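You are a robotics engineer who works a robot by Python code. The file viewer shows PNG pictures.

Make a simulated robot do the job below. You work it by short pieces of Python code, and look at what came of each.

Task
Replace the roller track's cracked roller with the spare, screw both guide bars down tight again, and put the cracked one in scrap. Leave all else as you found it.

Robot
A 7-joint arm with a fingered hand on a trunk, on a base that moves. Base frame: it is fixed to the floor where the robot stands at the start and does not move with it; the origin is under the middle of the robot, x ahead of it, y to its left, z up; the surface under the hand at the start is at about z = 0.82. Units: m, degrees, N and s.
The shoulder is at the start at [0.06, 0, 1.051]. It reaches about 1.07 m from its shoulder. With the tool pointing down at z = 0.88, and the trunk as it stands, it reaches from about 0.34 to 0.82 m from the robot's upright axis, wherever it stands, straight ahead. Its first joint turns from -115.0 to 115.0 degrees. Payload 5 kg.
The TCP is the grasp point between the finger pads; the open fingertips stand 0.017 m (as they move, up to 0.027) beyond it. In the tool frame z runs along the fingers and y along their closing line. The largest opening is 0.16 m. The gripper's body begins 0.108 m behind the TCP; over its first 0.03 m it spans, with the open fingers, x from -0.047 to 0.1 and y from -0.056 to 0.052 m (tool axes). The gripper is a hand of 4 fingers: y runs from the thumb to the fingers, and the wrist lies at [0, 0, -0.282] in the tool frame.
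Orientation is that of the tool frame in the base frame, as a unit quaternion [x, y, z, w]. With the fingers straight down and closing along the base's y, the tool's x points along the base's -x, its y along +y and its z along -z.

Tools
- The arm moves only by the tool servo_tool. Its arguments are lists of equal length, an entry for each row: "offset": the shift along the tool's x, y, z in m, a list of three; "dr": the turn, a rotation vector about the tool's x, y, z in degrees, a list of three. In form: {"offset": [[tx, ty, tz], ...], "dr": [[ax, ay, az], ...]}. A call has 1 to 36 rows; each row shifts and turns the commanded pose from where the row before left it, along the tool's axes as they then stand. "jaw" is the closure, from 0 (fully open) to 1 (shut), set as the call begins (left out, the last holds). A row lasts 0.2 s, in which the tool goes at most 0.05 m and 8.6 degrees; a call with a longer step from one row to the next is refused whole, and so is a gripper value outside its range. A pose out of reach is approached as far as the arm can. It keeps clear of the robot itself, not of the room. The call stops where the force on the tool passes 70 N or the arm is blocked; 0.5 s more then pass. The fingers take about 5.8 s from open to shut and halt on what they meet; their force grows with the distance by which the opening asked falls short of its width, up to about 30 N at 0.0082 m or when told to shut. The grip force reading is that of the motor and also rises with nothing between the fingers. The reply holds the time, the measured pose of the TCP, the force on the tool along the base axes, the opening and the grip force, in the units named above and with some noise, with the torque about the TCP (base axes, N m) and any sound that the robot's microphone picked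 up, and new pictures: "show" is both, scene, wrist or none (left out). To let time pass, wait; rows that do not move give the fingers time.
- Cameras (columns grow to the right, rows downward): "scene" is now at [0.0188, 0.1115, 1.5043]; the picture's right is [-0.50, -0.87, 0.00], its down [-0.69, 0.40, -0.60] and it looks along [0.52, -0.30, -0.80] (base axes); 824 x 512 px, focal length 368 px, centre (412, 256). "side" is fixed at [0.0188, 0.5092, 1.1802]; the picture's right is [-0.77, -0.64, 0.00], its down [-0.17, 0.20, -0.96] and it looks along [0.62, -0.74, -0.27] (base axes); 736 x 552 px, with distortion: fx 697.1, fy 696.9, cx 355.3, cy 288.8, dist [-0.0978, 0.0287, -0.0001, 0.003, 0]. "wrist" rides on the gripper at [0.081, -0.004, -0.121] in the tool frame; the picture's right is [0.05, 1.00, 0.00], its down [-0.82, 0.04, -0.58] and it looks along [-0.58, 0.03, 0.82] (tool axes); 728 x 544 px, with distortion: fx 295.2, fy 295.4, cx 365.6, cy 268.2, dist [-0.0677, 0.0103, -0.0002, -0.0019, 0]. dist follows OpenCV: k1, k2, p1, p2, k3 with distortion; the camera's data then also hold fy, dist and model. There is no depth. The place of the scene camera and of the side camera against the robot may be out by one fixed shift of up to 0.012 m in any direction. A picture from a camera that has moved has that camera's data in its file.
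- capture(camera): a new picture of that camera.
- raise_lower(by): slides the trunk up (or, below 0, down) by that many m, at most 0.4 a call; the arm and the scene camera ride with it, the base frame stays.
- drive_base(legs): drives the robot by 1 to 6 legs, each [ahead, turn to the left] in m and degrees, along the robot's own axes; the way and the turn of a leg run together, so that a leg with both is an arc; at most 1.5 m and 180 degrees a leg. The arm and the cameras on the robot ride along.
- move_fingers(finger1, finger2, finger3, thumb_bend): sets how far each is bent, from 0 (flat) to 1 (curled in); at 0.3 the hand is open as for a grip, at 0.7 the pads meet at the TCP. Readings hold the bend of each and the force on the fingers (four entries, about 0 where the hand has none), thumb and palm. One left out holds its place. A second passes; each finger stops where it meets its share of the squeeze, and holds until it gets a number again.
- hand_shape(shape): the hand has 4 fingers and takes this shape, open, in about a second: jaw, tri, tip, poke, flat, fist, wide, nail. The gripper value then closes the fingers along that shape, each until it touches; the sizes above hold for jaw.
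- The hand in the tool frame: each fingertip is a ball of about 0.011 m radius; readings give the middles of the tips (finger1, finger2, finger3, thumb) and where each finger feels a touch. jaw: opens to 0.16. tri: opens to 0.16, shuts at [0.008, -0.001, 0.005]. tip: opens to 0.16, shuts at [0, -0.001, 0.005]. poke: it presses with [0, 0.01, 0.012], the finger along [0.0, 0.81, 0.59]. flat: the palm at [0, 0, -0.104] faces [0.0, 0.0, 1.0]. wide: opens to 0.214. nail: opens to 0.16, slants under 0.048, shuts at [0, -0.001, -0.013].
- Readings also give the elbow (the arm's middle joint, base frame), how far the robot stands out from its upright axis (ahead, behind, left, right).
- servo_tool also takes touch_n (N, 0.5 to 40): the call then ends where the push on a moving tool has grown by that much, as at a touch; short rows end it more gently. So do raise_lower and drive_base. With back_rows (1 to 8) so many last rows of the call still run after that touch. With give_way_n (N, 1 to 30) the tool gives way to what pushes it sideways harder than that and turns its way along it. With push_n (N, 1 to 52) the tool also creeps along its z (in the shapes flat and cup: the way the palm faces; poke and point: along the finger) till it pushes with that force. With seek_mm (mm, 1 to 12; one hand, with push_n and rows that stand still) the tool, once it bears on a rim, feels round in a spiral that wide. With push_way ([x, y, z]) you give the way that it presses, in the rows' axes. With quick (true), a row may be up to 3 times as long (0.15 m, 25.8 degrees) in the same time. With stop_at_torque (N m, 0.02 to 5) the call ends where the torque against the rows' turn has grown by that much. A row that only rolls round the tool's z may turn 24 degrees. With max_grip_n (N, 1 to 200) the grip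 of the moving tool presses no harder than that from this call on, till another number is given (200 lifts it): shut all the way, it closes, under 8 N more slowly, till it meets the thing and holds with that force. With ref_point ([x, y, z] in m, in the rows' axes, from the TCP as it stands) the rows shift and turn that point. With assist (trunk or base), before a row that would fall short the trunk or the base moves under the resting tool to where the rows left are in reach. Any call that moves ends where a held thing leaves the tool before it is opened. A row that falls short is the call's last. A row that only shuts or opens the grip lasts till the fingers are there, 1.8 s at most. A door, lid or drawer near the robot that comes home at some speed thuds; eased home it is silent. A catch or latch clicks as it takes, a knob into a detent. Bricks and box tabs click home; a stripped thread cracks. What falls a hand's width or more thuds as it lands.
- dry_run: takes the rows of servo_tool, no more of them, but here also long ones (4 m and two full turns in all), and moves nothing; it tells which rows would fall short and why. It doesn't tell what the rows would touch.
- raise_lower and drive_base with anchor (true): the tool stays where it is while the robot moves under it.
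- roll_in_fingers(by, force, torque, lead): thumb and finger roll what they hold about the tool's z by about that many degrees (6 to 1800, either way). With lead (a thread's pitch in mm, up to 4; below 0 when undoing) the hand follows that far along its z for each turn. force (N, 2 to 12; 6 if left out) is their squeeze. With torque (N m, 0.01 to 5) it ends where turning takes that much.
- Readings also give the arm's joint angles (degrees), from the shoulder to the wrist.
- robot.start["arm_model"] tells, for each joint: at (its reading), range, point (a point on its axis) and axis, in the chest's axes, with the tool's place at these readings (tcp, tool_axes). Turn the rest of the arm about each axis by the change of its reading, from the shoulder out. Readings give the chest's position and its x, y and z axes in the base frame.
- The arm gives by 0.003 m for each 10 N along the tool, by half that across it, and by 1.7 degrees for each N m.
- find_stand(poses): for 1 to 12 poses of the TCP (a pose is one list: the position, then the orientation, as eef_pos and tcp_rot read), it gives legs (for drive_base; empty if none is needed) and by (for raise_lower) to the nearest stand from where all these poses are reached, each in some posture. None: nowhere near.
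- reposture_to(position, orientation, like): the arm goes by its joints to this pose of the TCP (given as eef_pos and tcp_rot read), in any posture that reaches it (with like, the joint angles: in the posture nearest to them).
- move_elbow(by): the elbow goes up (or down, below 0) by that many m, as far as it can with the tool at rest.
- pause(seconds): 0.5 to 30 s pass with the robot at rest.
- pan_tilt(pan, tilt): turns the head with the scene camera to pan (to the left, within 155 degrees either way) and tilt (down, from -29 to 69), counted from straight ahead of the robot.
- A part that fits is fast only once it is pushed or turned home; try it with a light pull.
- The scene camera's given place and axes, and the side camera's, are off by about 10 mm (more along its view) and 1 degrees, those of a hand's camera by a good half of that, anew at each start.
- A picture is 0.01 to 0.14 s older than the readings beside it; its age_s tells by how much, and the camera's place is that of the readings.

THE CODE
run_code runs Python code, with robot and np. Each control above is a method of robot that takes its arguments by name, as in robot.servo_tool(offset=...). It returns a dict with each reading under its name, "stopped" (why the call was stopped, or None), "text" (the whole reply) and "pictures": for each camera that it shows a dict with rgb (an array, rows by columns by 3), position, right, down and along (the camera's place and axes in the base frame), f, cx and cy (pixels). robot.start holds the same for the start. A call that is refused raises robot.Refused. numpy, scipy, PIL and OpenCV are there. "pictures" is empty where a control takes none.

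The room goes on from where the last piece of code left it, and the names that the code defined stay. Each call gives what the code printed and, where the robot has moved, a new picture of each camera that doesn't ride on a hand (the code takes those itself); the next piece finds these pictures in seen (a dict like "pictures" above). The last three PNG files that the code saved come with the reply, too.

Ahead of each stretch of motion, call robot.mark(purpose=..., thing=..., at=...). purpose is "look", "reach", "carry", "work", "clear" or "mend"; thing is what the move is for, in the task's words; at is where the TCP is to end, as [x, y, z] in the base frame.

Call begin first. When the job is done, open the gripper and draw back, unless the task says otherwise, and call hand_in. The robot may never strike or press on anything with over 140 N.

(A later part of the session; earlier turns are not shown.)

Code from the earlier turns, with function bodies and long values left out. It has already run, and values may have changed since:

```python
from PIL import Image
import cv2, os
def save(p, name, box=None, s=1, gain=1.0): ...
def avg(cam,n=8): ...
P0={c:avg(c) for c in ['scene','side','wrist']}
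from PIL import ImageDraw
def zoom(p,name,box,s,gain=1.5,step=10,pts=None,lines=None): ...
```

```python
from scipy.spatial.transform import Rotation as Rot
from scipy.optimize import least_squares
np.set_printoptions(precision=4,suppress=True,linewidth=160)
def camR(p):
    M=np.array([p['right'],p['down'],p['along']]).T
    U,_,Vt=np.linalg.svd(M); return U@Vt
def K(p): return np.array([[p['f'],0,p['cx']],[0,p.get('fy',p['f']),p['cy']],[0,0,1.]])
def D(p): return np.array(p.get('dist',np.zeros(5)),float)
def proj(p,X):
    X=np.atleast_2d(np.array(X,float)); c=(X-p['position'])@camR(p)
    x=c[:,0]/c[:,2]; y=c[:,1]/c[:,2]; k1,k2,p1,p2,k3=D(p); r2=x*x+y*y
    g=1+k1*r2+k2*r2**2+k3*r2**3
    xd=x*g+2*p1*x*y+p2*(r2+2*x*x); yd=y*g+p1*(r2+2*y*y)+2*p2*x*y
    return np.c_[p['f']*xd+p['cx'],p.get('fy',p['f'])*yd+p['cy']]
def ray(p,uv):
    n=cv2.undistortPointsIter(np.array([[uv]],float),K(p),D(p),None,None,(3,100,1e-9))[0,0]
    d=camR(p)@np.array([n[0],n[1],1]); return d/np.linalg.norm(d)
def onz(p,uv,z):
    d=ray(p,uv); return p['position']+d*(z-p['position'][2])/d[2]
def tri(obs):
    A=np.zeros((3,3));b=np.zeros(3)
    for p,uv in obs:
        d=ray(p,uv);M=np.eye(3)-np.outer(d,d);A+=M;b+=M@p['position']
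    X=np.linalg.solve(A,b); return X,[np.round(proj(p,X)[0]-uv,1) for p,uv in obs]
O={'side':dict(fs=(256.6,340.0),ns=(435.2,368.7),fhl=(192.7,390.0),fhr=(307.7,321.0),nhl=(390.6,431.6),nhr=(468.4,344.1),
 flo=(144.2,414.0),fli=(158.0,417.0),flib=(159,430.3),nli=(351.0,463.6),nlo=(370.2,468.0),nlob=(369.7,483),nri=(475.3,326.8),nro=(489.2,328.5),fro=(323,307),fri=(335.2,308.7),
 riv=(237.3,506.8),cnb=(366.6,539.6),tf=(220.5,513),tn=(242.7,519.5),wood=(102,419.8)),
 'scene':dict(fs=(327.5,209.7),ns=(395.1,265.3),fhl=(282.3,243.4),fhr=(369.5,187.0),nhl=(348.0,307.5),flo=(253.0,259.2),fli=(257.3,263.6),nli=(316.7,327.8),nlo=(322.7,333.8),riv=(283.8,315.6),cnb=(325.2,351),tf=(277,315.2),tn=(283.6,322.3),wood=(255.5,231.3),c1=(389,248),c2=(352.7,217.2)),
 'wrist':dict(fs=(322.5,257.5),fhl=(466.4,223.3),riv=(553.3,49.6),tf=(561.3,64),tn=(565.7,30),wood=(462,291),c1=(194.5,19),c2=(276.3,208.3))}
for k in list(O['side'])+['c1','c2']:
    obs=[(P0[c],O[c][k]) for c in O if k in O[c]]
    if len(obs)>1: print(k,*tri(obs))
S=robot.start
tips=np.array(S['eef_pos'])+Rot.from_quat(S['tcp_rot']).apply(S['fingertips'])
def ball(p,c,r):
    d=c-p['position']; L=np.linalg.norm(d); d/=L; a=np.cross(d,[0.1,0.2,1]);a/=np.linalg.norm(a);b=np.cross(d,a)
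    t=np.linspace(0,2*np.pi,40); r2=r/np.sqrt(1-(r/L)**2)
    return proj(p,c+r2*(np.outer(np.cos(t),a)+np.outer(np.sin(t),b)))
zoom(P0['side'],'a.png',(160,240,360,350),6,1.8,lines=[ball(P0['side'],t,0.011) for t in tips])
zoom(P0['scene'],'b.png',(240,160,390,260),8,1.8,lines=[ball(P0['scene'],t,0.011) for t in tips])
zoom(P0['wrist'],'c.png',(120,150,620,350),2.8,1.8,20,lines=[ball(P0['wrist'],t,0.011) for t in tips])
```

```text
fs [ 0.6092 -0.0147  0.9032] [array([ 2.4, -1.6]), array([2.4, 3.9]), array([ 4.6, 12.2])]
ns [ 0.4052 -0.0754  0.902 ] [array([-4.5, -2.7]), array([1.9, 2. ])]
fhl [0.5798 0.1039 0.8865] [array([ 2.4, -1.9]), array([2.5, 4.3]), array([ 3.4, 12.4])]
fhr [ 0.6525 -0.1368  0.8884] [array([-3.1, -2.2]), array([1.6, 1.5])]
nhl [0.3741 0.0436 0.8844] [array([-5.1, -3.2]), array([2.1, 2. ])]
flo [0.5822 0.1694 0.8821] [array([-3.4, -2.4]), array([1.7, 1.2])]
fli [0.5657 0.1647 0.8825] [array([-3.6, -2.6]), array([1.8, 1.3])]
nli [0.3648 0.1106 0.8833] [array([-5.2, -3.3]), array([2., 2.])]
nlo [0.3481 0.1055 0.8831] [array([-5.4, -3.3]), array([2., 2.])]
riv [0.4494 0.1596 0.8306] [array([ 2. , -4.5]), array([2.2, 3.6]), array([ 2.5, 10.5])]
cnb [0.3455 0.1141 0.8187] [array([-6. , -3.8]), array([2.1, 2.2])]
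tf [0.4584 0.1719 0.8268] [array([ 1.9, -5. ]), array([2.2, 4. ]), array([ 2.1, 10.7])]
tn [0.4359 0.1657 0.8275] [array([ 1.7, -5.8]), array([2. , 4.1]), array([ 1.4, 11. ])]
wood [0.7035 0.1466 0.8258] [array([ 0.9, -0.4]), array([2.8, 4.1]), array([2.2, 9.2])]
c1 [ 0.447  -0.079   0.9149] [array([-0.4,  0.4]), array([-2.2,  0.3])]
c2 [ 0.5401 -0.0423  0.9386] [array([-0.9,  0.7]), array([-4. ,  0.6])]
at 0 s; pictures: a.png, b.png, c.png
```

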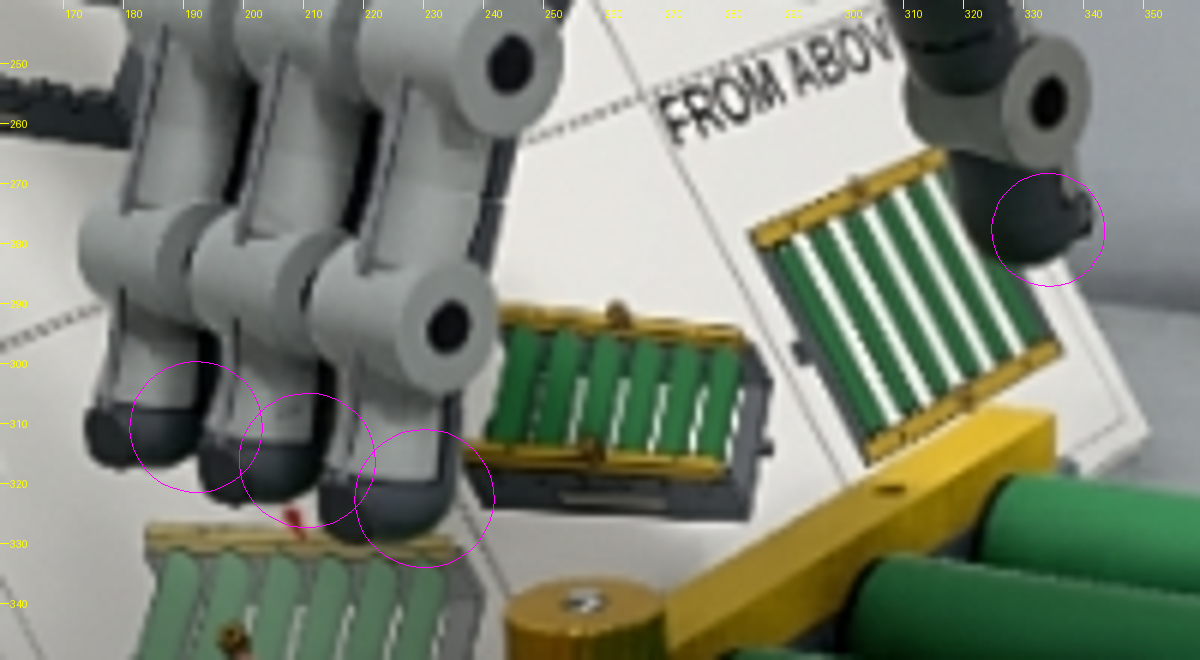

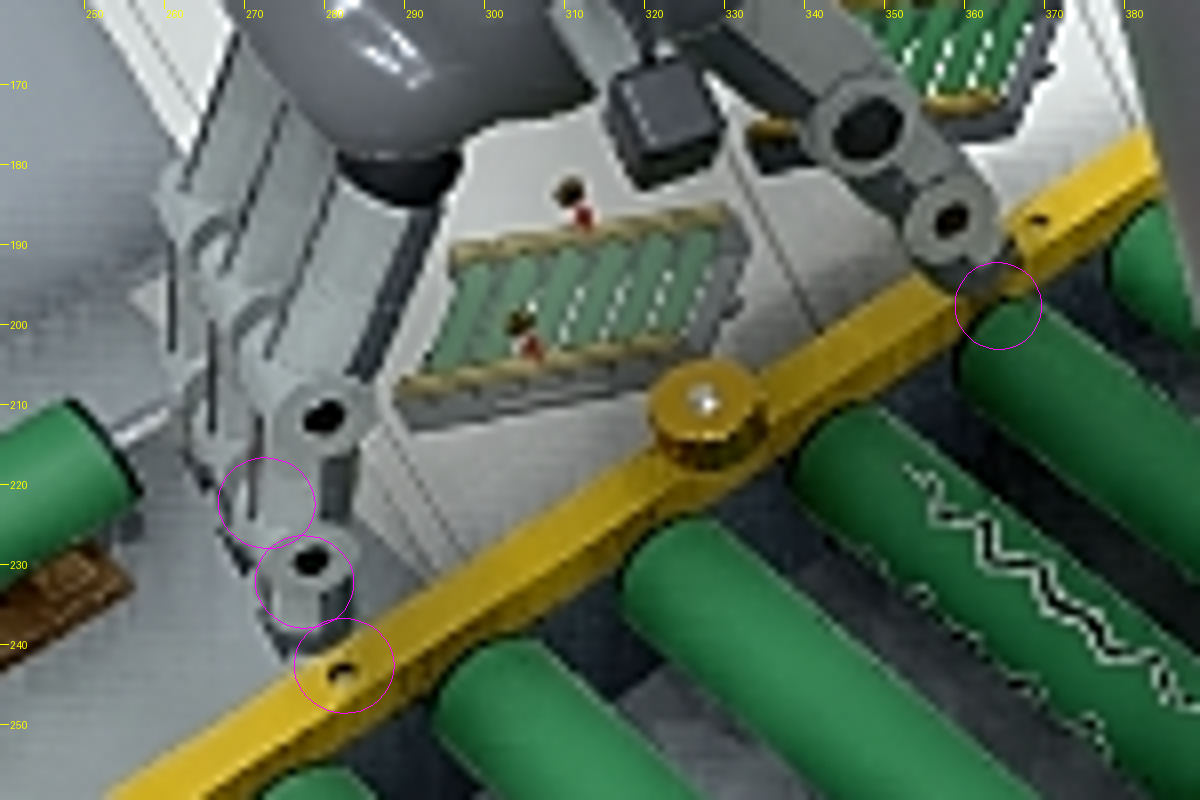

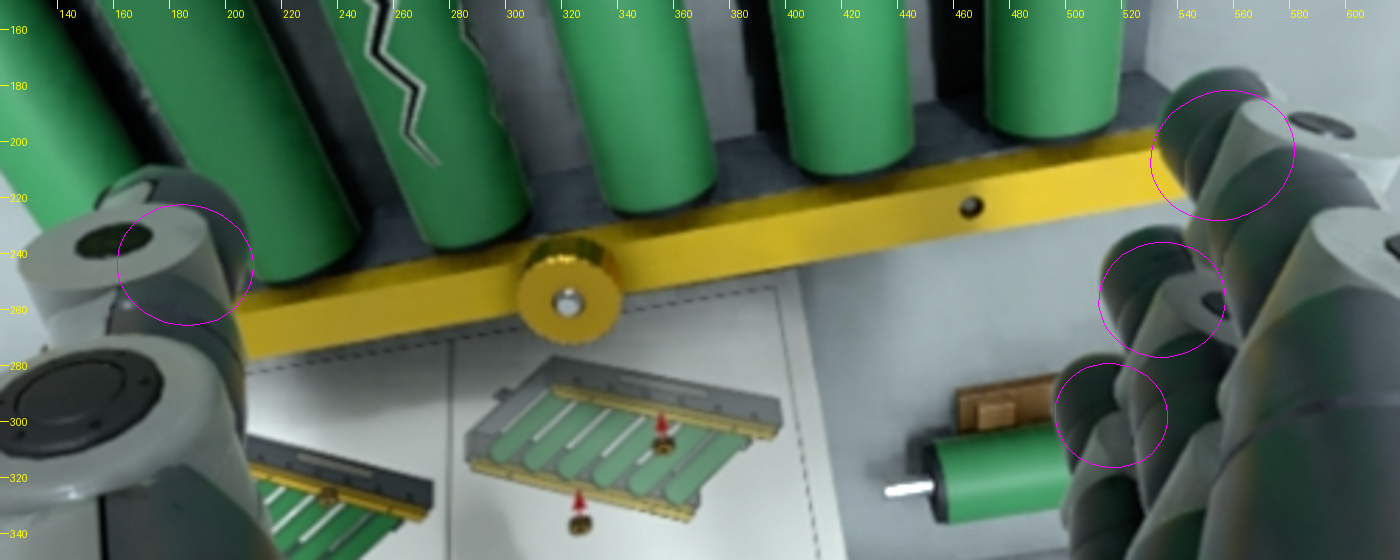

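```python
r=robot.capture(camera='wrist'); print({k:v for k,v in r.items() if k!='pictures'})
for i in range(4):
    p=robot.capture(camera='wrist')['pictures']['wrist']; print(p['position'],p['right'],p['along'])
print(S['eef_pos'],S['tcp_rot'],S['pictures'].keys())
print(robot.dry_run(offset=[[0,0,0.01]],dr=[[0,0,0]]))
print([m for m in dir(robot) if not m.startswith('_')])
zoom(P0['wrist'],'a.png',(480,160,630,330),7,2,10)
zoom(P0['wrist'],'b.png',(100,190,230,330),7,2,10)
```

```text
{'stopped': None, 'text': 'taken', 'taken': ''}
[0.4646 0.0103 1.1033] [-0.0508  0.9987 -0.001 ] [ 0.5768  0.0286 -0.8164]
[0.4646 0.0103 1.1033] [-0.0508  0.9987 -0.001 ] [ 0.5768  0.0286 -0.8164]
[0.4646 0.0103 1.1033] [-0.0508  0.9987 -0.001 ] [ 0.5768  0.0286 -0.8164]
[0.4646 0.0103 1.1033] [-0.0508  0.9987 -0.001 ] [ 0.5768  0.0286 -0.8164]
[0.5441, 0.0151, 0.98] [0.0, 1.0, 0.0, 0.0] dict_keys(['scene', 'wrist', 'side'])
{'stopped': None, 'text': 'every row is in reach\nfingertips at the last pose, as now bent (base frame): [[0.515, 0.106, 0.963], [0.545, 0.106, 0.963], [0.575, 0.106, 0.963], [0.545, -0.076, 0.966]]', 'every row is in reach': '', 'fingertips at the last pose, as now bent (base frame)': [[0.515, 0.106, 0.963], [0.545, 0.106, 0.963], [0.575, 0.106, 0.963], [0.545, -0.076, 0.966]], 'pictures': {}}
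['Refused', 'start']
at 0 s; pictures: scene, side, a.png, b.png
```

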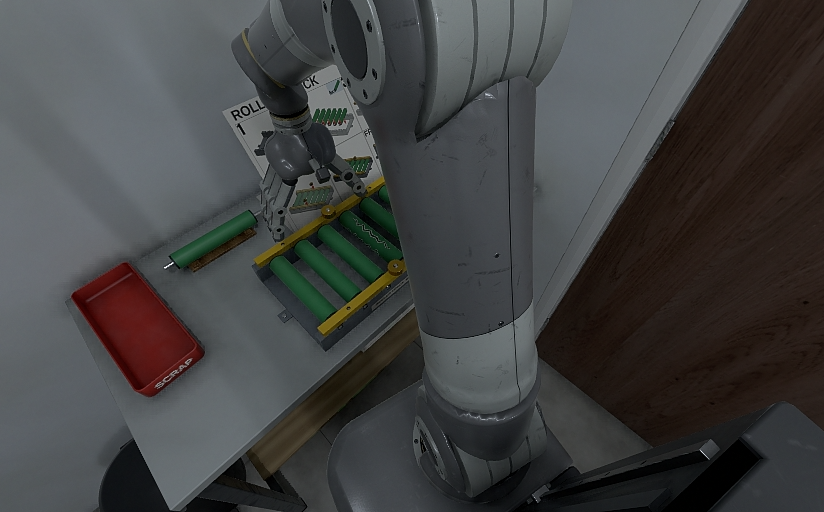

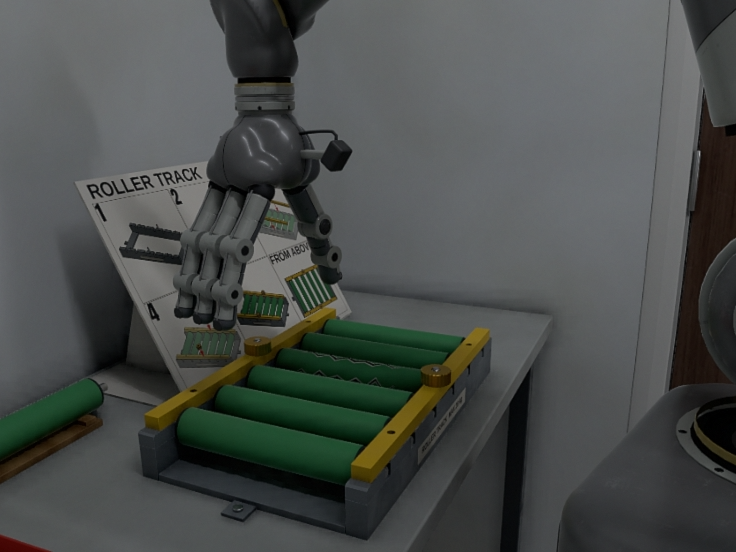

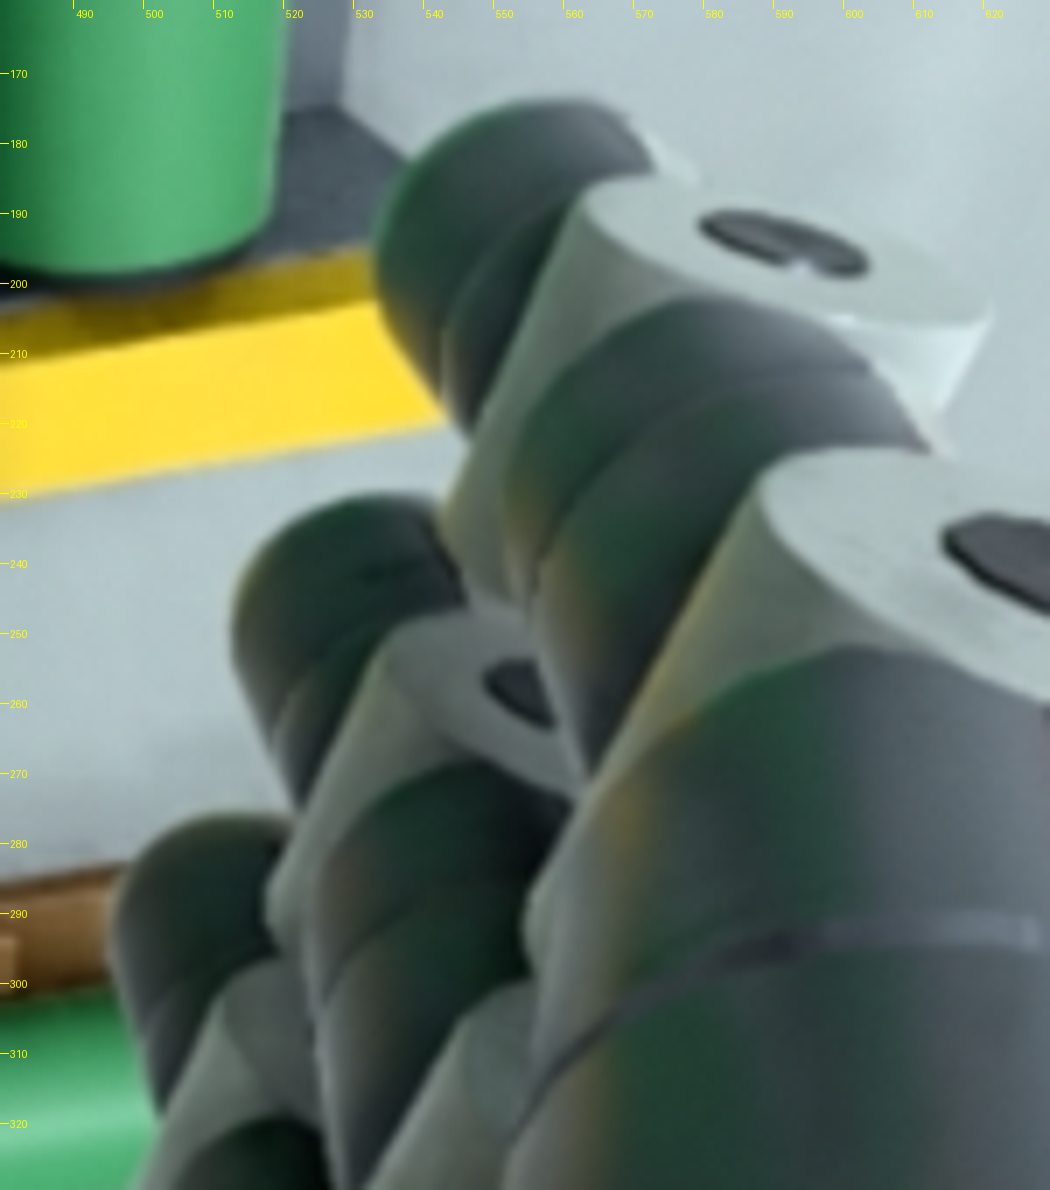

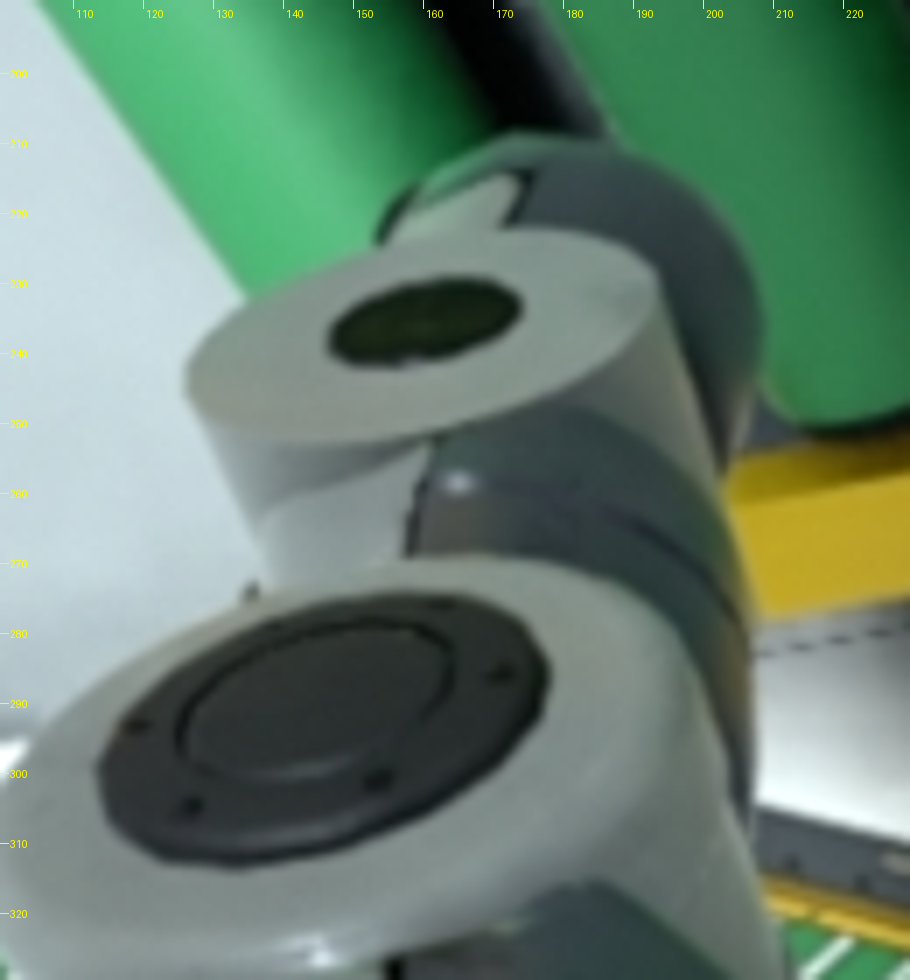

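```python
def corr(p,d):
    q=dict(p); R=camR(p); q['position']=p['position']+R@d[:3]
    R2=R@Rot.from_rotvec(d[3:6]).as_matrix(); q['right'],q['down'],q['along']=R2.T; return q
O['side'].update(j1=(234.2,293.8),j2=(244.6,250.3),j3=(334.2,256.5),j4=(324.2,225.8))
O['scene'].update(j1=(278.4,229.5),j2=(280,211.5),j3=(358.4,186.8),j4=(347.8,175.2))
O['wrist'].update(j1=(591.7,194.3),j2=(633.7,242.5),j3=(160.3,235.2),j4=(145.5,291.5))
outl={'wrist':{0:[(533,196),(535,187),(540,180.5),(548,175.5),(558,173.4),(534.5,204)],1:[(512.4,249),(514.5,240.5),(520,234.5),(528,230.8),(535,229.8)],2:[(495,292),(497,284),(503,278),(512,275.7)],3:[(208.6,235),(206.5,225),(200,216),(190,210.5)]},
 'side':{0:[(223,330),(231.5,326.5),(235,320)],1:[(203,323.3),(211,319.5)],2:[(185,317.2),(192,314)],3:[(330,283.4),(322,279),(335,282)]}}
def trackpts(m):
    cx,cy,th,zt,hw,hs,hl,bw,bh,zs,ztab=m
    u=np.array([np.cos(th),np.sin(th),0]); v=np.array([-np.sin(th),np.cos(th),0]); c=np.array([cx,cy,0]); Z=np.array([0,0,1.])
    f=lambda a,b,z:c+a*u+b*v+z*Z
    return dict(fs=f(hw,0,zs),ns=f(-hw,0,zs),fhl=f(hw,hs,zt),fhr=f(hw,-hs,zt),nhl=f(-hw,hs,zt),nhr=f(-hw,-hs,zt),
      flo=f(hw+bw/2,hl,zt),fli=f(hw-bw/2,hl,zt),flib=f(hw-bw/2,hl,zt-bh),nli=f(-hw+bw/2,hl,zt),nlo=f(-hw-bw/2,hl,zt),nlob=f(-hw-bw/2,hl,zt-bh),
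      nri=f(-hw+bw/2,-hl,zt),nro=f(-hw-bw/2,-hl,zt),fro=f(hw+bw/2,-hl,zt),fri=f(hw-bw/2,-hl,zt))
VIEWS=[(c,P0[c],O[c]) for c in O]   # (camera, picture, observations)
tips0=np.array([0.5446,0.0155,0.9803])+Rot.from_quat(S['tcp_rot']).apply([[0.0295,0.09,0.0068],[0,0.09,0.0068],[-0.0295,0.09,0.0068],[0,-0.0925,0.0041]])
OUTL=[(c,P0[c],tips0[i],i==3,pts) for c in outl for i,pts in outl[c].items()]
EXTRA=[]
def BA(verbose=True):
    m0=np.array([0.51,-0.045,0.28,0.885,0.11,0.125,0.19,0.016,0.012,0.902,0.82])
    tp=trackpts(m0); names=[]
    for c,p,o in VIEWS:
        for k in o:
            if k not in tp and k not in names and sum(k in oo for _,_,oo in VIEWS)>1: names.append(k)
    X0=[tri([(p,o[k]) for c,p,o in VIEWS if k in o])[0] for k in names]
    cams=['scene','side','wrist']
    x0=np.r_[np.zeros(18),m0,0.011,0.012,np.ravel(X0)]
    def un(x):
        d={c:x[6*i:6*i+6] for i,c in enumerate(cams)}; m=x[18:29]; pts=trackpts(m); pts.update(zip(names,x[31:].reshape(-1,3))); return d,m,pts
    def res(x,pr=False):
        d,m,pts=un(x); r=[]
        for c in cams:
            s=0.6 if c=='wrist' else 1
            r+=list(d[c]/(s*np.array([.007,.007,.012,.012,.012,.012])))
        for c,p,o in VIEWS:
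            q=corr(p,d[c]); ks=[k for k in o if k in pts]
            e=proj(q,[pts[k] for k in ks])-np.array([o[k] for k in ks]); r+=list(e.ravel()/0.5)
            if pr: print(c,{k:tuple(np.round(v,1).tolist()) for k,v in zip(ks,e) if np.abs(v).max()>0.7})
        for c,p,t,th,ps in OUTL:
            q=corr(p,d[c]); e=[np.linalg.norm(np.cross(ray(q,uv),t-q['position']))-x[29+th] for uv in ps]
            r+=list(np.array(e)/0.0008)
            if pr: print(c,'tip',np.round(np.array(e)*1000,1))
        r+=[(x[29]-0.011)/0.0003,(x[30]-0.012)/0.001]
        for f in EXTRA: r+=list(np.atleast_1d(f(d,m,pts)))
        return np.array(r)
    s=least_squares(res,x0,loss='soft_l1',f_scale=2,x_scale=0.01)
    if verbose: res(s.x,True)
    cov=np.linalg.pinv(s.jac.T@s.jac); sd=np.sqrt(np.diag(cov))
    d,m,pts=un(s.x)
    if verbose: print(d,'\nm',m,'\nsd',sd[18:29],s.x[29:31],'yaw',np.degrees(m[2]))
    return d,m,pts
DC,M,PT=BA()
for k in PT: print(k,PT[k])
```

```text
side {'fro': (1.2, -0.1)}
scene {'riv': (-0.0, -0.8), 'c1': (1.0, -1.0), 'c2': (-1.3, 0.8)}
wrist {}
wrist tip [-0.1  0.5  0.7  0.6  0.3 -0.6]
wrist tip [ 0.   0.3  0.2 -0.1 -0.2]
wrist tip [ 0.2  0.3 -0.1 -0.8]
wrist tip [0.2 0.3 0.4 0.1]
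side tip [ 0.4 -0.1 -0.3]
side tip [ 0.1 -1. ]
side tip [-0.1 -0.9]
side tip [ 0.2 -0.6 -0. ]
{'scene': array([ 0.0036,  0.0114,  0.0026, -0.0051,  0.0046,  0.0065]), 'side': array([ 0.0031,  0.0014,  0.0099, -0.0063,  0.0012,  0.0084]), 'wrist': array([ 0.0008,  0.003 ,  0.0028, -0.0093,  0.0055, -0.0072])} 
m [ 0.5021 -0.0452  0.2609  0.8813  0.1104  0.1238  0.1895  0.0174  0.0139  0.8957  0.0316] 
sd [0.0008 0.001  0.0039 0.0008 0.0006 0.0008 0.0012 0.0004 0.0004 0.0008 0.    ] [0.0109 0.0128] yaw 14.94787873777519
fs [ 0.6088 -0.0168  0.8957]
ns [ 0.3954 -0.0737  0.8957]
fhl [0.5768 0.1028 0.8813]
fhr [ 0.6407 -0.1364  0.8813]
nhl [0.3635 0.0459 0.8813]
nhr [ 0.4273 -0.1933  0.8813]
flo [0.5683 0.1685 0.8813]
fli [0.5515 0.1641 0.8813]
flib [0.5515 0.1641 0.8674]
nli [0.3549 0.1116 0.8813]
nlo [0.3381 0.1071 0.8813]
nlob [0.3381 0.1071 0.8674]
nri [ 0.4526 -0.2545  0.8813]
nro [ 0.4359 -0.259   0.8813]
fro [ 0.666  -0.1976  0.8813]
fri [ 0.6492 -0.2021  0.8813]
riv [0.4476 0.1591 0.8244]
cnb [0.3353 0.1157 0.8182]
tf [0.4562 0.1715 0.8207]
tn [0.4336 0.1656 0.821 ]
wood [0.697  0.145  0.8245]
j1 [0.5037 0.1006 0.9981]
j2 [0.5028 0.0865 1.0373]
j3 [ 0.5326 -0.0709  0.9975]
j4 [ 0.5299 -0.053   1.0357]
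c1 [ 0.4509 -0.091   0.8834]
c2 [ 0.5757 -0.0575  0.8749]
at 0 s; pictures: none, as the robot has not moved
```

```python
C=lambda c,p: corr(p,DC[c])
Q0={c:C(c,P0[c]) for c in P0}
def setM():
    global U,V,Z,CT,TH
    TH=M[2]; U=np.array([np.cos(TH),np.sin(TH),0]);V=np.array([-np.sin(TH),np.cos(TH),0]);Z=np.array([0,0,1.]);CT=np.array([M[0],M[1],0])
setM()
def TP(a,b,z): return CT+a*U+b*V+z*Z
def toT(X): X=np.array(X)-CT; return np.array([X@U,X@V,X[2]])
def circ(c,a,b,r,n=40):
    t=np.linspace(0,2*np.pi,n); return c+r*(np.outer(np.cos(t),a)+np.outer(np.sin(t),b))
def cylsil(p,A,B,r):
    ax=(B-A)/np.linalg.norm(B-A); w=p['position']-A; w-=ax*(w@ax); L=np.linalg.norm(w); w/=L; n=np.cross(ax,w)
    c=r/L; s=np.sqrt(1-c*c); t=np.linspace(0,1,12)[:,None]
    return [proj(p,A+(B-A)*t+r*(c*w+sg*s*n)) for sg in (1,-1)]
def model_lines(p,zr=0.860,rr=0.02,pitch=0.062,hl=0.098):
    L=[]
    for i in range(6):
        b=(i-2.5)*pitch
        L+=cylsil(p,TP(-hl,b,zr),TP(hl,b,zr),rr)
        L+=[proj(p,circ(TP(s*hl,b,zr),V,Z,rr)) for s in(1,-1)]
    for s in (1,-1):
        for z in (M[3],0.8953): L.append(proj(p,circ(TP(s*M[4],0,z),U,V,0.016)))
    return L
zoom(Q0['side'],'a.png',(130,290,510,550),3.5,1.8,20,lines=model_lines(Q0['side']))
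zoom(Q0['wrist'],'b.png',(0,0,600,300),2.4,1.5,20,lines=model_lines(Q0['wrist']))
zoom(Q0['scene'],'c.png',(240,170,420,360),6,1.8,lines=model_lines(Q0['scene']))
sc,sd_,wr=Q0['scene'],Q0['side'],Q0['wrist']
print('sign top left',tri([(sc,(222.5,111.3)),(sd_,(75,181.5))]))
print('sign bottom left',onz(wr,(404,246),0.818),'right',onz(sd_,(351,311),0.83))
print('table', [onz(sc,q,0.818) for q in [(64.5,301),(135,261),(250,197),(170,510),(340,359)]],[onz(sd_,q,0.818) for q in [(552,316),(407,550),(360,292)]])
print('spare axle end',tri([(wr,(436,325)),(sd_,(104,386))]))
for z in (0.845,0.85): print('spare',onz(sc,(163.5,267.5),z),onz(sc,(173.5,261.7),z),onz(sc,(253,215.5),z),onz(wr,(436,325),z))
for z in (0.86,0.87): print('bin rim',[onz(sc,q,z) for q in [(69,295),(126,260),(197,346),(136,393)]])
print('bin bottom',[onz(sc,q,0.818) for q in [(206,354),(150,399)]], onz(sd_,(0,534),0.86),onz(sd_,(52,551),0.86))
```

```text
sign top left (array([0.7787, 0.1004, 1.0827]), [array([-0.3, -0.2]), array([0.4, 0.4])])
sign bottom left [0.6403 0.0649 0.818 ] right [ 0.7281 -0.3293  0.83  ]
table [array([0.7159, 0.5479, 0.818 ]), array([0.7548, 0.4077, 0.818 ]), array([0.829 , 0.1245, 0.818 ]), array([0.2186, 0.4154, 0.818 ]), array([0.3069, 0.0977, 0.818 ])] [array([ 0.4743, -0.5435,  0.818 ]), array([0.301 , 0.1056, 0.818 ]), array([ 0.8146, -0.4573,  0.818 ])]
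spare axle end (array([0.7367, 0.116 , 0.8452]), [array([-0. , -0.1]), array([-0.1, -0.1])])
spare [0.6752 0.3448 0.845 ] [0.6807 0.3236 0.845 ] [0.7298 0.1353 0.845 ] [0.737  0.1162 0.845 ]
spare [0.6701 0.343  0.85  ] [0.6755 0.322  0.85  ] [0.7242 0.1351 0.85  ] [0.7318 0.1141 0.85  ]
bin rim [array([0.6834, 0.5129, 0.86  ]), array([0.7212, 0.4057, 0.86  ]), array([0.4425, 0.3138, 0.86  ]), array([0.4073, 0.4195, 0.86  ])]
bin rim [array([0.6728, 0.5066, 0.87  ]), array([0.7101, 0.4011, 0.87  ]), array([0.4357, 0.3106, 0.87  ]), array([0.401 , 0.4146, 0.87  ])]
bin bottom [array([0.4455, 0.3155, 0.818 ]), array([0.4096, 0.4195, 0.818 ])] [0.5138 0.3383 0.86  ] [0.464  0.3213 0.86  ]
at 0 s; pictures: a.png, b.png, c.png
```

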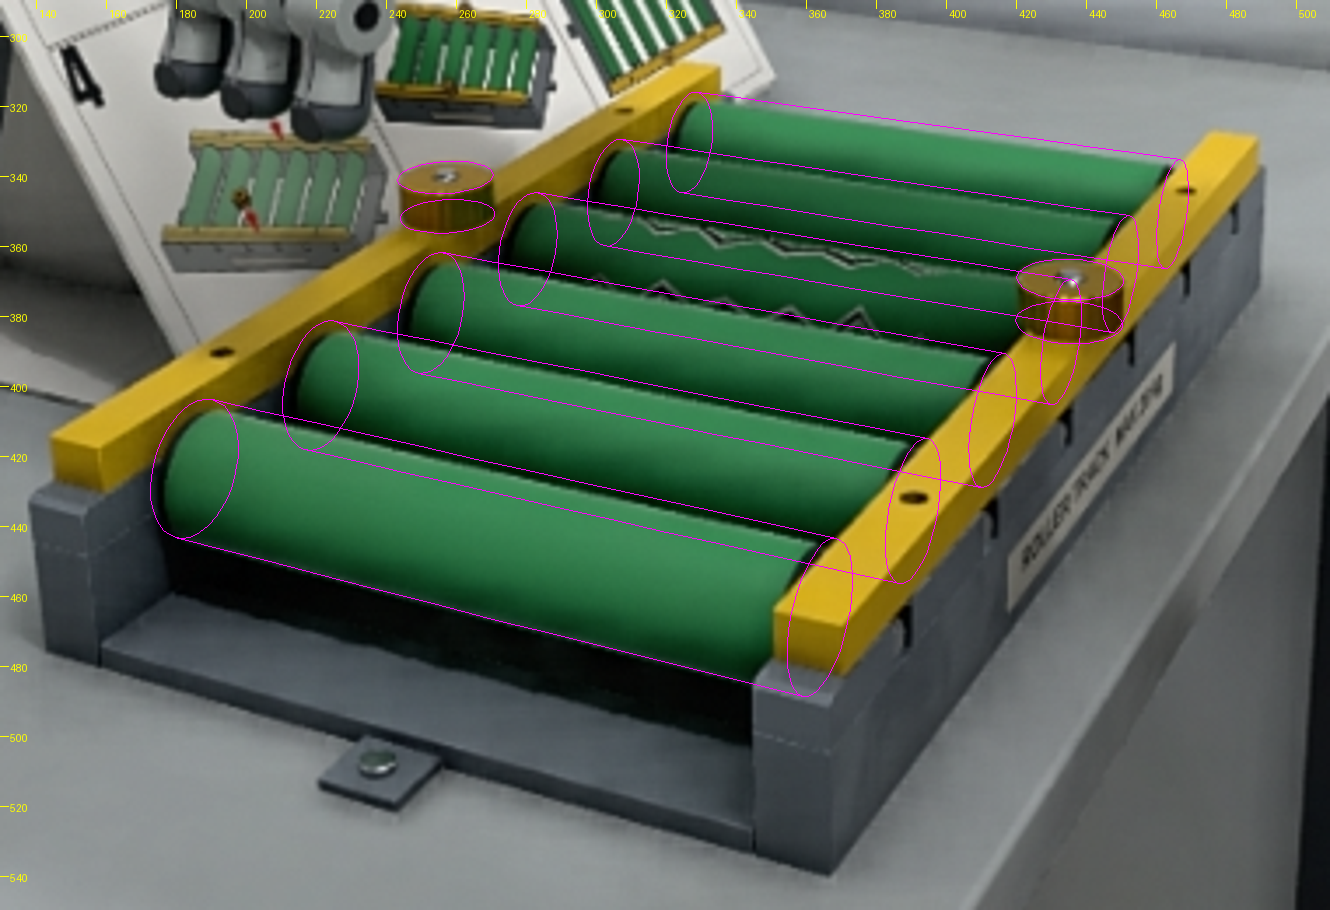

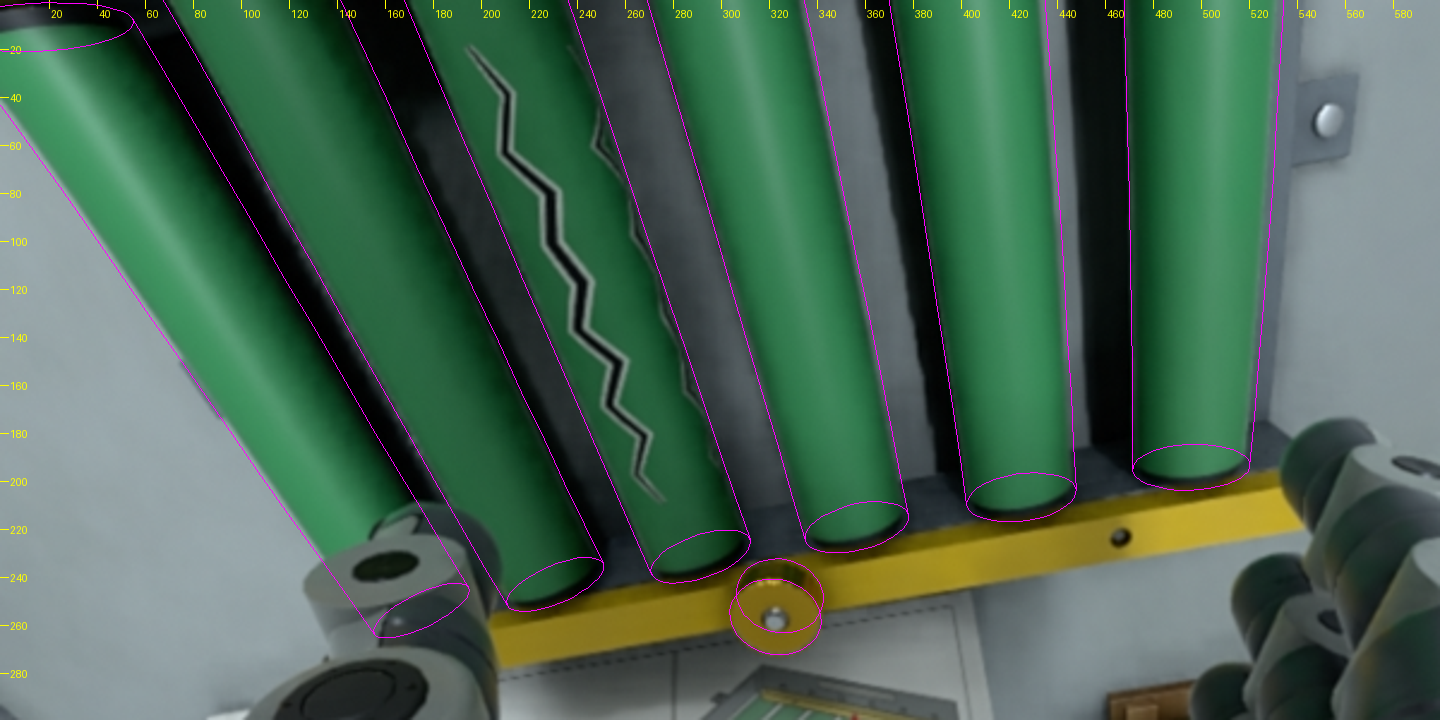

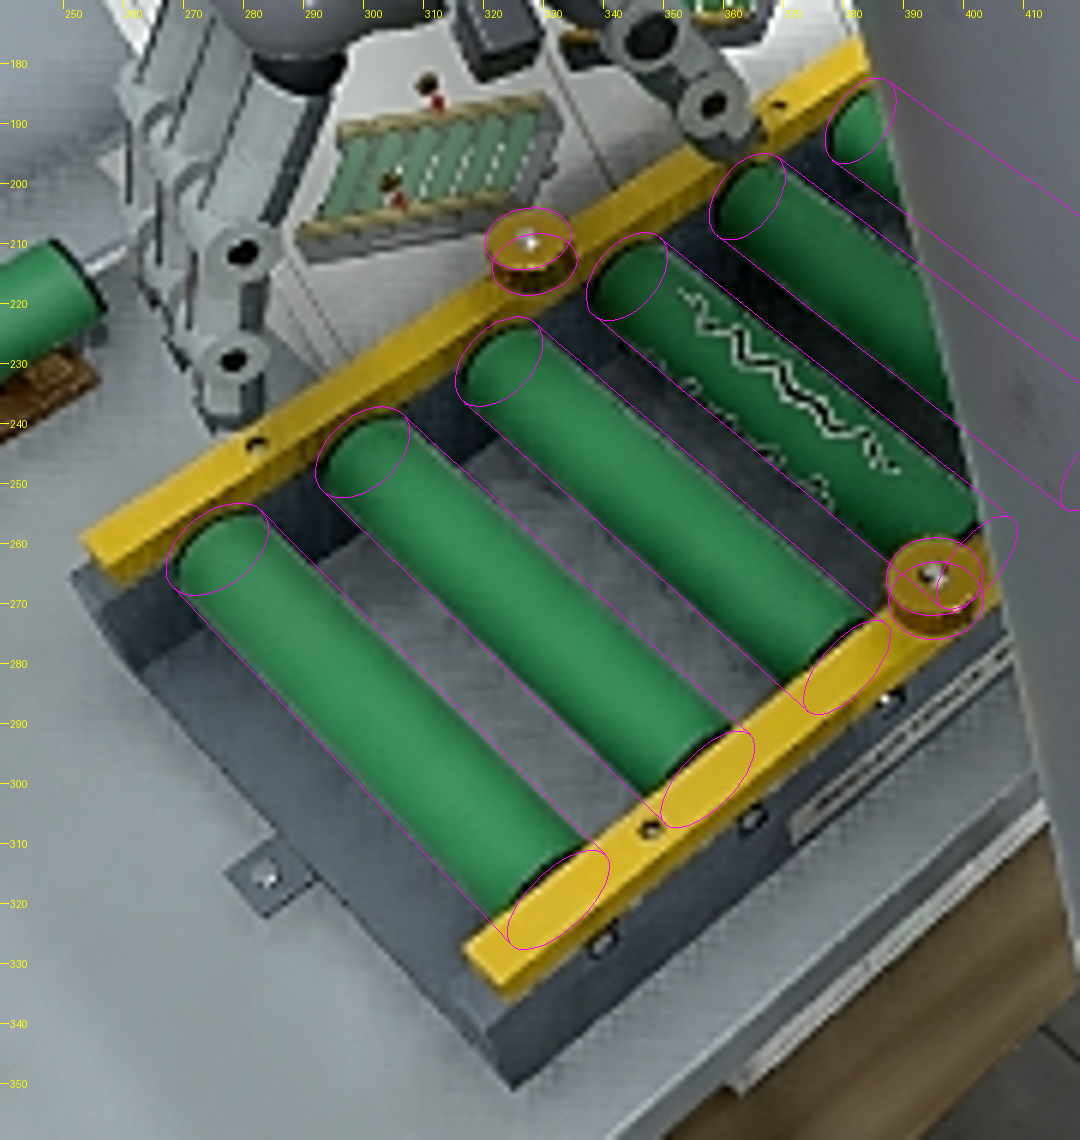

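```python
def Rh(h):   # fingers down, tool y at heading h (deg)
    h=np.radians(h); y=np.array([np.cos(h),np.sin(h),0]); z=np.array([0,0,-1.]); return Rot.from_matrix(np.c_[np.cross(y,z),y,z])
CMD=dict(p=np.array([0.545,0.016,0.98]),h=90.0,tilt=np.zeros(3))
LOG=[]
def plan(wps,h=None,v=0.035,acc=0.010,blend=0.04,hspan=(0,1),vend=None,vstart=None,start=None,tilt=None,nmin=1):
    st=start or CMD; pts=[st['p']]+[np.array(w,float) for w in wps]; h0=st['h']; h=h0 if h is None else h
    t0=st['tilt']; t1=t0 if tilt is None else np.array(tilt,float)
    path=[pts[0]]
    for i in range(1,len(pts)-1):
        a,b,c=pts[i-1],pts[i],pts[i+1]; bl=blend[i-1] if np.ndim(blend) else blend
        la,lc=np.linalg.norm(a-b),np.linalg.norm(c-b)
        A=b+(a-b)/la*min(bl,la*(0.95 if i==1 else 0.5)); Cc=b+(c-b)/lc*min(bl,lc*(0.95 if i==len(pts)-2 else 0.5))
        path+=list(np.linspace(path[-1],A,40)[1:])
        path+=[(1-t)**2*A+2*t*(1-t)*b+t*t*Cc for t in np.linspace(0,1,30)[1:]]
    path+=list(np.linspace(path[-1],pts[-1],60)[1:]); path=np.array(path)
    s=np.r_[0,np.cumsum(np.linalg.norm(np.diff(path,axis=0),axis=1))]; L=max(s[-1],1e-6)
    ss=np.linspace(0,L,600); ds=ss[1]
    def hf(x):
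        q=np.clip((x/L-hspan[0])/(hspan[1]-hspan[0]),0,1); return 0.5*q+0.5*q*q*(3-2*q)
    dh=np.abs(np.gradient(hf(ss)*(h-h0),ds)); vv=np.minimum(v,8.0/np.maximum(dh,1e-9))
    if vend: vv=np.where(ss>L-vend[0],np.minimum(vv,vend[1]),vv)
    if vstart: vv=np.where(ss<vstart[0],np.minimum(vv,vstart[1]),vv)
    vv[0]=vv[-1]=min(0.001,vv.min())
    for i in range(1,600): vv[i]=min(vv[i],np.sqrt(vv[i-1]**2+2*acc*ds))
    for i in range(598,-1,-1): vv[i]=min(vv[i],np.sqrt(vv[i+1]**2+2*acc*ds))
    tt=np.r_[0,np.cumsum(ds/(0.5*(vv[1:]+vv[:-1])))]; n=max(nmin,int(np.ceil(tt[-1])))
    sk=np.interp(np.linspace(0,tt[-1],n+1),tt,ss)
    poses=[dict(p=np.array([np.interp(x,s,path[:,j]) for j in range(3)]),h=h0+(h-h0)*hf(x),tilt=t0+(t1-t0)*hf(x)) for x in sk]
    return poses
def RP(c): return Rot.from_rotvec(np.radians(c['tilt']))*Rh(c['h'])
def rows(poses):
    off=[];dr=[]
    for a,b in zip(poses[:-1],poses[1:]):
        Ra=RP(a); off.append(Ra.inv().apply(b['p']-a['p']).tolist()); dr.append(np.degrees((Ra.inv()*RP(b)).as_rotvec()).tolist())
    return off,dr
def meas(r,href=None):
    R=Rot.from_quat(r['tcp_rot']); y=R.apply([0,1,0]); h=np.degrees(np.arctan2(y[1],y[0])); href=CMD['h'] if href is None else href
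    h+=360*np.round((href-h)/360); return dict(p=np.array(r['eef_pos']),h=h,tilt=np.degrees((R*Rh(h).inv()).as_rotvec()))
def rep(r,full=False):
    global LAST
    LAST=r; LOG.append({k:v for k,v in r.items() if k!='pictures'})
    if full: print(r['text']); return r
    m=meas(r)
    print('t',r['t'],'stop',r['stopped'],'pos',m['p'],'T',toT(m['p']),'h %.2f'%m['h'],'tilt',np.round(m['tilt'],2),'err mm',np.round((m['p']-CMD['p'])*1000,1))
    print('  F',r['wrist_force'],'M',r['moment'],'gap',r['finger_gap'],'grip',r['grasp_force'],'ff',r['finger forces'],'j',r['joint angles'])
    print('  tips',r['fingertips'])
    ex={k:v for k,v in r.items() if k not in S}
    if ex: print('  ',ex)
    return r
def go(wps,h=None,hold=0,kw={},**k):
    sv={x:k.pop(x) for x in ['jaw','touch_n','max_grip_n'] if x in k}; sv.update(kw)
    poses=plan(wps,h,**k); off,dr=rows(poses); off+=[[0,0,0]]*hold; dr+=[[0,0,0]]*hold
    assert len(off)<=36,len(off)
    r=robot.servo_tool(offset=off,dr=dr,**sv)
    if r['stopped']: CMD['p']=np.array(r['eef_pos']); CMD['h']=poses[int(np.argmin([np.linalg.norm(q['p']-CMD['p']) for q in poses]))]['h']
    else: CMD.update(poses[-1])
    return rep(r)
def dry(seq):
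    poses=[dict(CMD)]
    for p,h in seq:
        a=poses[-1]; n=int(abs(h-a['h'])//100)+1
        poses+=[dict(p=a['p']+(np.array(p)-a['p'])*t,h=a['h']+(h-a['h'])*t,tilt=np.zeros(3)) for t in np.linspace(0,1,n+1)[1:]]
    o,d=rows(poses); print(robot.dry_run(offset=o,dr=d)['text'])
H=np.degrees(TH)
dry([(TP(-.11,0,.93),H),(TP(-.11,0,.895),H),(TP(-.11,0,.95),H),(TP(-.06,-.29,.95),H-90),(TP(-.06,-.29,.835),H-90),(TP(-.06,-.29,.95),H-90),(TP(.11,0,.95),H-180),(TP(.11,0,.895),H-180),(TP(.11,0,.95),H-180),(TP(.04,-.29,.95),H-90),(TP(.04,-.29,.835),H-90)])
dry([(TP(-.11,0,.88),H),(TP(-.11,0,.95),H),(TP(-.11,.405,.95),H),(TP(-.11,.405,.835),H),(TP(-.11,.405,.95),H),(TP(0,-.031,.95),H+90),(TP(0,-.031,.865),H+90),(TP(0,-.031,.95),H+90),(TP(.18,.425,.95),H+90),(TP(.18,.425,.85),H+90),(TP(.18,.425,.95),H+90),(TP(.267,.213,.95),H),(TP(.267,.213,.85),H)])
for hh in (150,165,180,195): dry([(TP(.11,0,.895),hh)])
```

```text
every row is in reach
fingertips at the last pose, as now bent (base frame): [[0.667, -0.394, 0.828], [0.639, -0.402, 0.828], [0.61, -0.41, 0.828], [0.592, -0.226, 0.831]]
every row is in reach
fingertips at the last pose, as now bent (base frame): [[0.784, 0.282, 0.843], [0.792, 0.253, 0.843], [0.8, 0.224, 0.843], [0.616, 0.206, 0.846]]
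every row is in reach
fingertips at the last pose, as now bent (base frame): [[0.515, 0.002, 0.888], [0.53, 0.028, 0.888], [0.545, 0.054, 0.888], [0.688, -0.063, 0.891]]
every row is in reach
fingertips at the last pose, as now bent (base frame): [[0.513, -0.022, 0.888], [0.521, 0.007, 0.888], [0.529, 0.036, 0.888], [0.697, -0.041, 0.891]]
every row is in reach
fingertips at the last pose, as now bent (base frame): [[0.518, -0.047, 0.888], [0.518, -0.017, 0.888], [0.518, 0.013, 0.888], [0.7, -0.017, 0.891]]
would fall short: row 2 (row 2: joint 7 at its end (1 is at the shoulder); short by 0.009 m and 8.0 degrees; another posture of the arm reaches the last pose; with assist the robot looks for a place from which the rows are in reach)
fingertips at the last pose, as now bent (base frame): [[0.529, -0.069, 0.888], [0.521, -0.04, 0.888], [0.513, -0.011, 0.888], [0.697, 0.007, 0.891]]
at 0 s; pictures: scene, side
```

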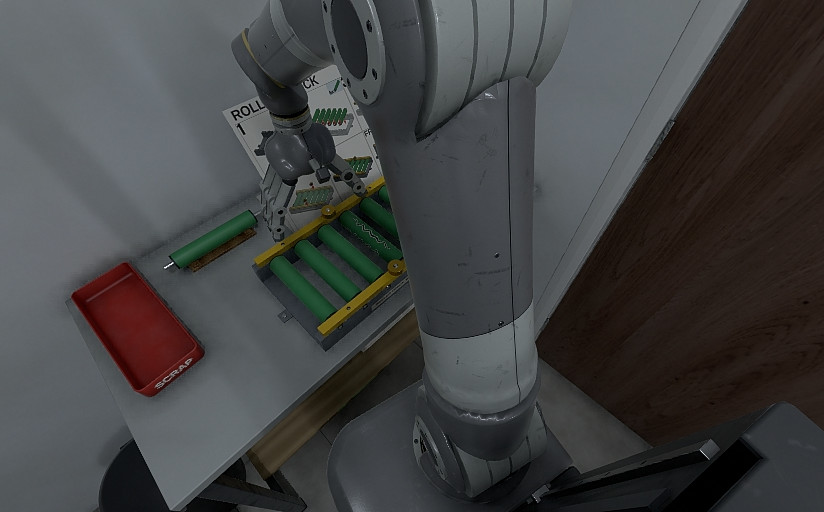

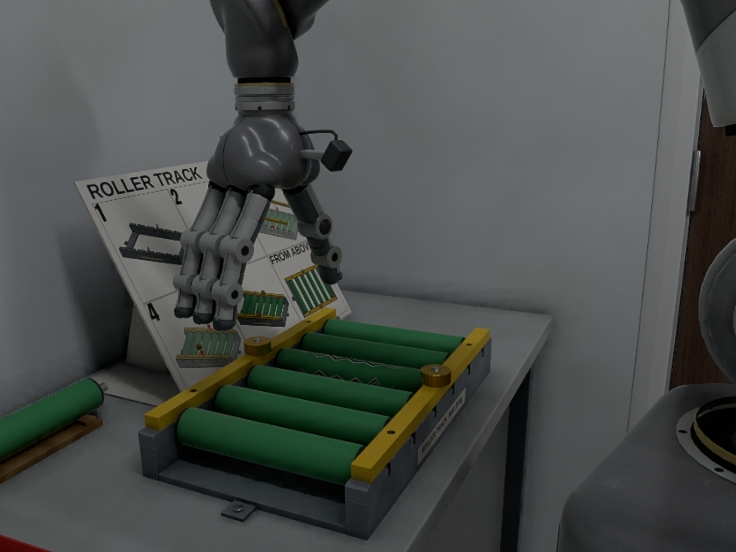

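```python
robot.mark(purpose='reach',thing='nut of the near guide bar',at=TP(-M[4],0,0.898).tolist())
rep(robot.hand_shape(shape='tip'))
r=go([TP(-M[4],0,0.97),TP(-M[4],0,0.935)],H,jaw=0.69,v=0.016,acc=0.006)
def snap(n=4):
    return {c:avg(c,n) for c in ['scene','side','wrist']}
P1=snap(); R1=r
def tipsw(r): return np.array(r['eef_pos'])+Rot.from_quat(r['tcp_rot']).apply(r['fingertips'])
def nutl(p,c,z0,z1): return [proj(p,circ(np.array([c[0],c[1],z]),U,V,0.016)) for z in (z0,z1)]
q=C('wrist',P1['wrist'])
zoom(q,'a.png',(0,0,728,544),2,1.5,40,lines=model_lines(q,0.859,0.019,hl=0.097)[-4:]+[ball(q,t,0.011) for t in tipsw(r)],pts=proj(q,[PT[k] for k in ['ns','nhl','nhr','nli','nlo','nri','nro','fhr','fs']]))
q=C('side',P1['side'])
zoom(q,'b.png',(280,180,540,440),4,1.8,20,lines=[ball(q,t,0.011) for t in tipsw(r)])
Rt=Rot.from_quat(r['tcp_rot']); print(Rt.inv().apply(P1['wrist']['position']-r['eef_pos']), Rt.inv().apply(P1['wrist']['along']))
```

```text
t 0.9 stop None pos [0.5441 0.0151 0.98  ] T [0.0562 0.0475 0.98  ] h 90.00 tilt [0. 0. 0.] err mm [-0.9 -0.9  0. ]
  F [-0.5, -0.9, -0.3] M [-0.02, 0.02, 0.01] gap 0.1598 grip 0.1 ff [0.0, 0.0, 0.0, 0.0, 0.0, 0.0] j [3.6, 12.6, 6.3, 106.7, -21.3, 71.4, -106.5]
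  tips [[0.0298, 0.1237, -0.0133], [-0.0001, 0.0898, 0.0067], [-0.0293, 0.1239, -0.014], [0.0007, -0.0936, 0.0041]]
t 4.4 stop None pos [ 0.3949 -0.0723  0.9353] T [-0.1105  0.0015  0.9353] h 14.95 tilt [0. 0. 0.] err mm [-0.5  1.4  0.3]
  F [0.0, -0.1, 0.0] M [0.01, 0.0, -0.01] gap 0.0499 grip 0.1 ff [0.0, 0.0, 0.0, 0.0, 0.1, 0.0] j [10.1, -3.5, -2.2, 133.5, -15.6, 58.3, -42.7]
  tips [[0.0298, 0.1211, -0.0136], [-0.0002, 0.0352, 0.0067], [-0.0295, 0.122, -0.0132], [0.0005, -0.0371, 0.0051]]
   {"joints allow a turn about the tool's z of": [210.0, -130.0]}
[ 0.0793 -0.0041 -0.1225] [-0.5771  0.0319  0.8161]
at 4 s; pictures: scene, side, a.png, b.png
```

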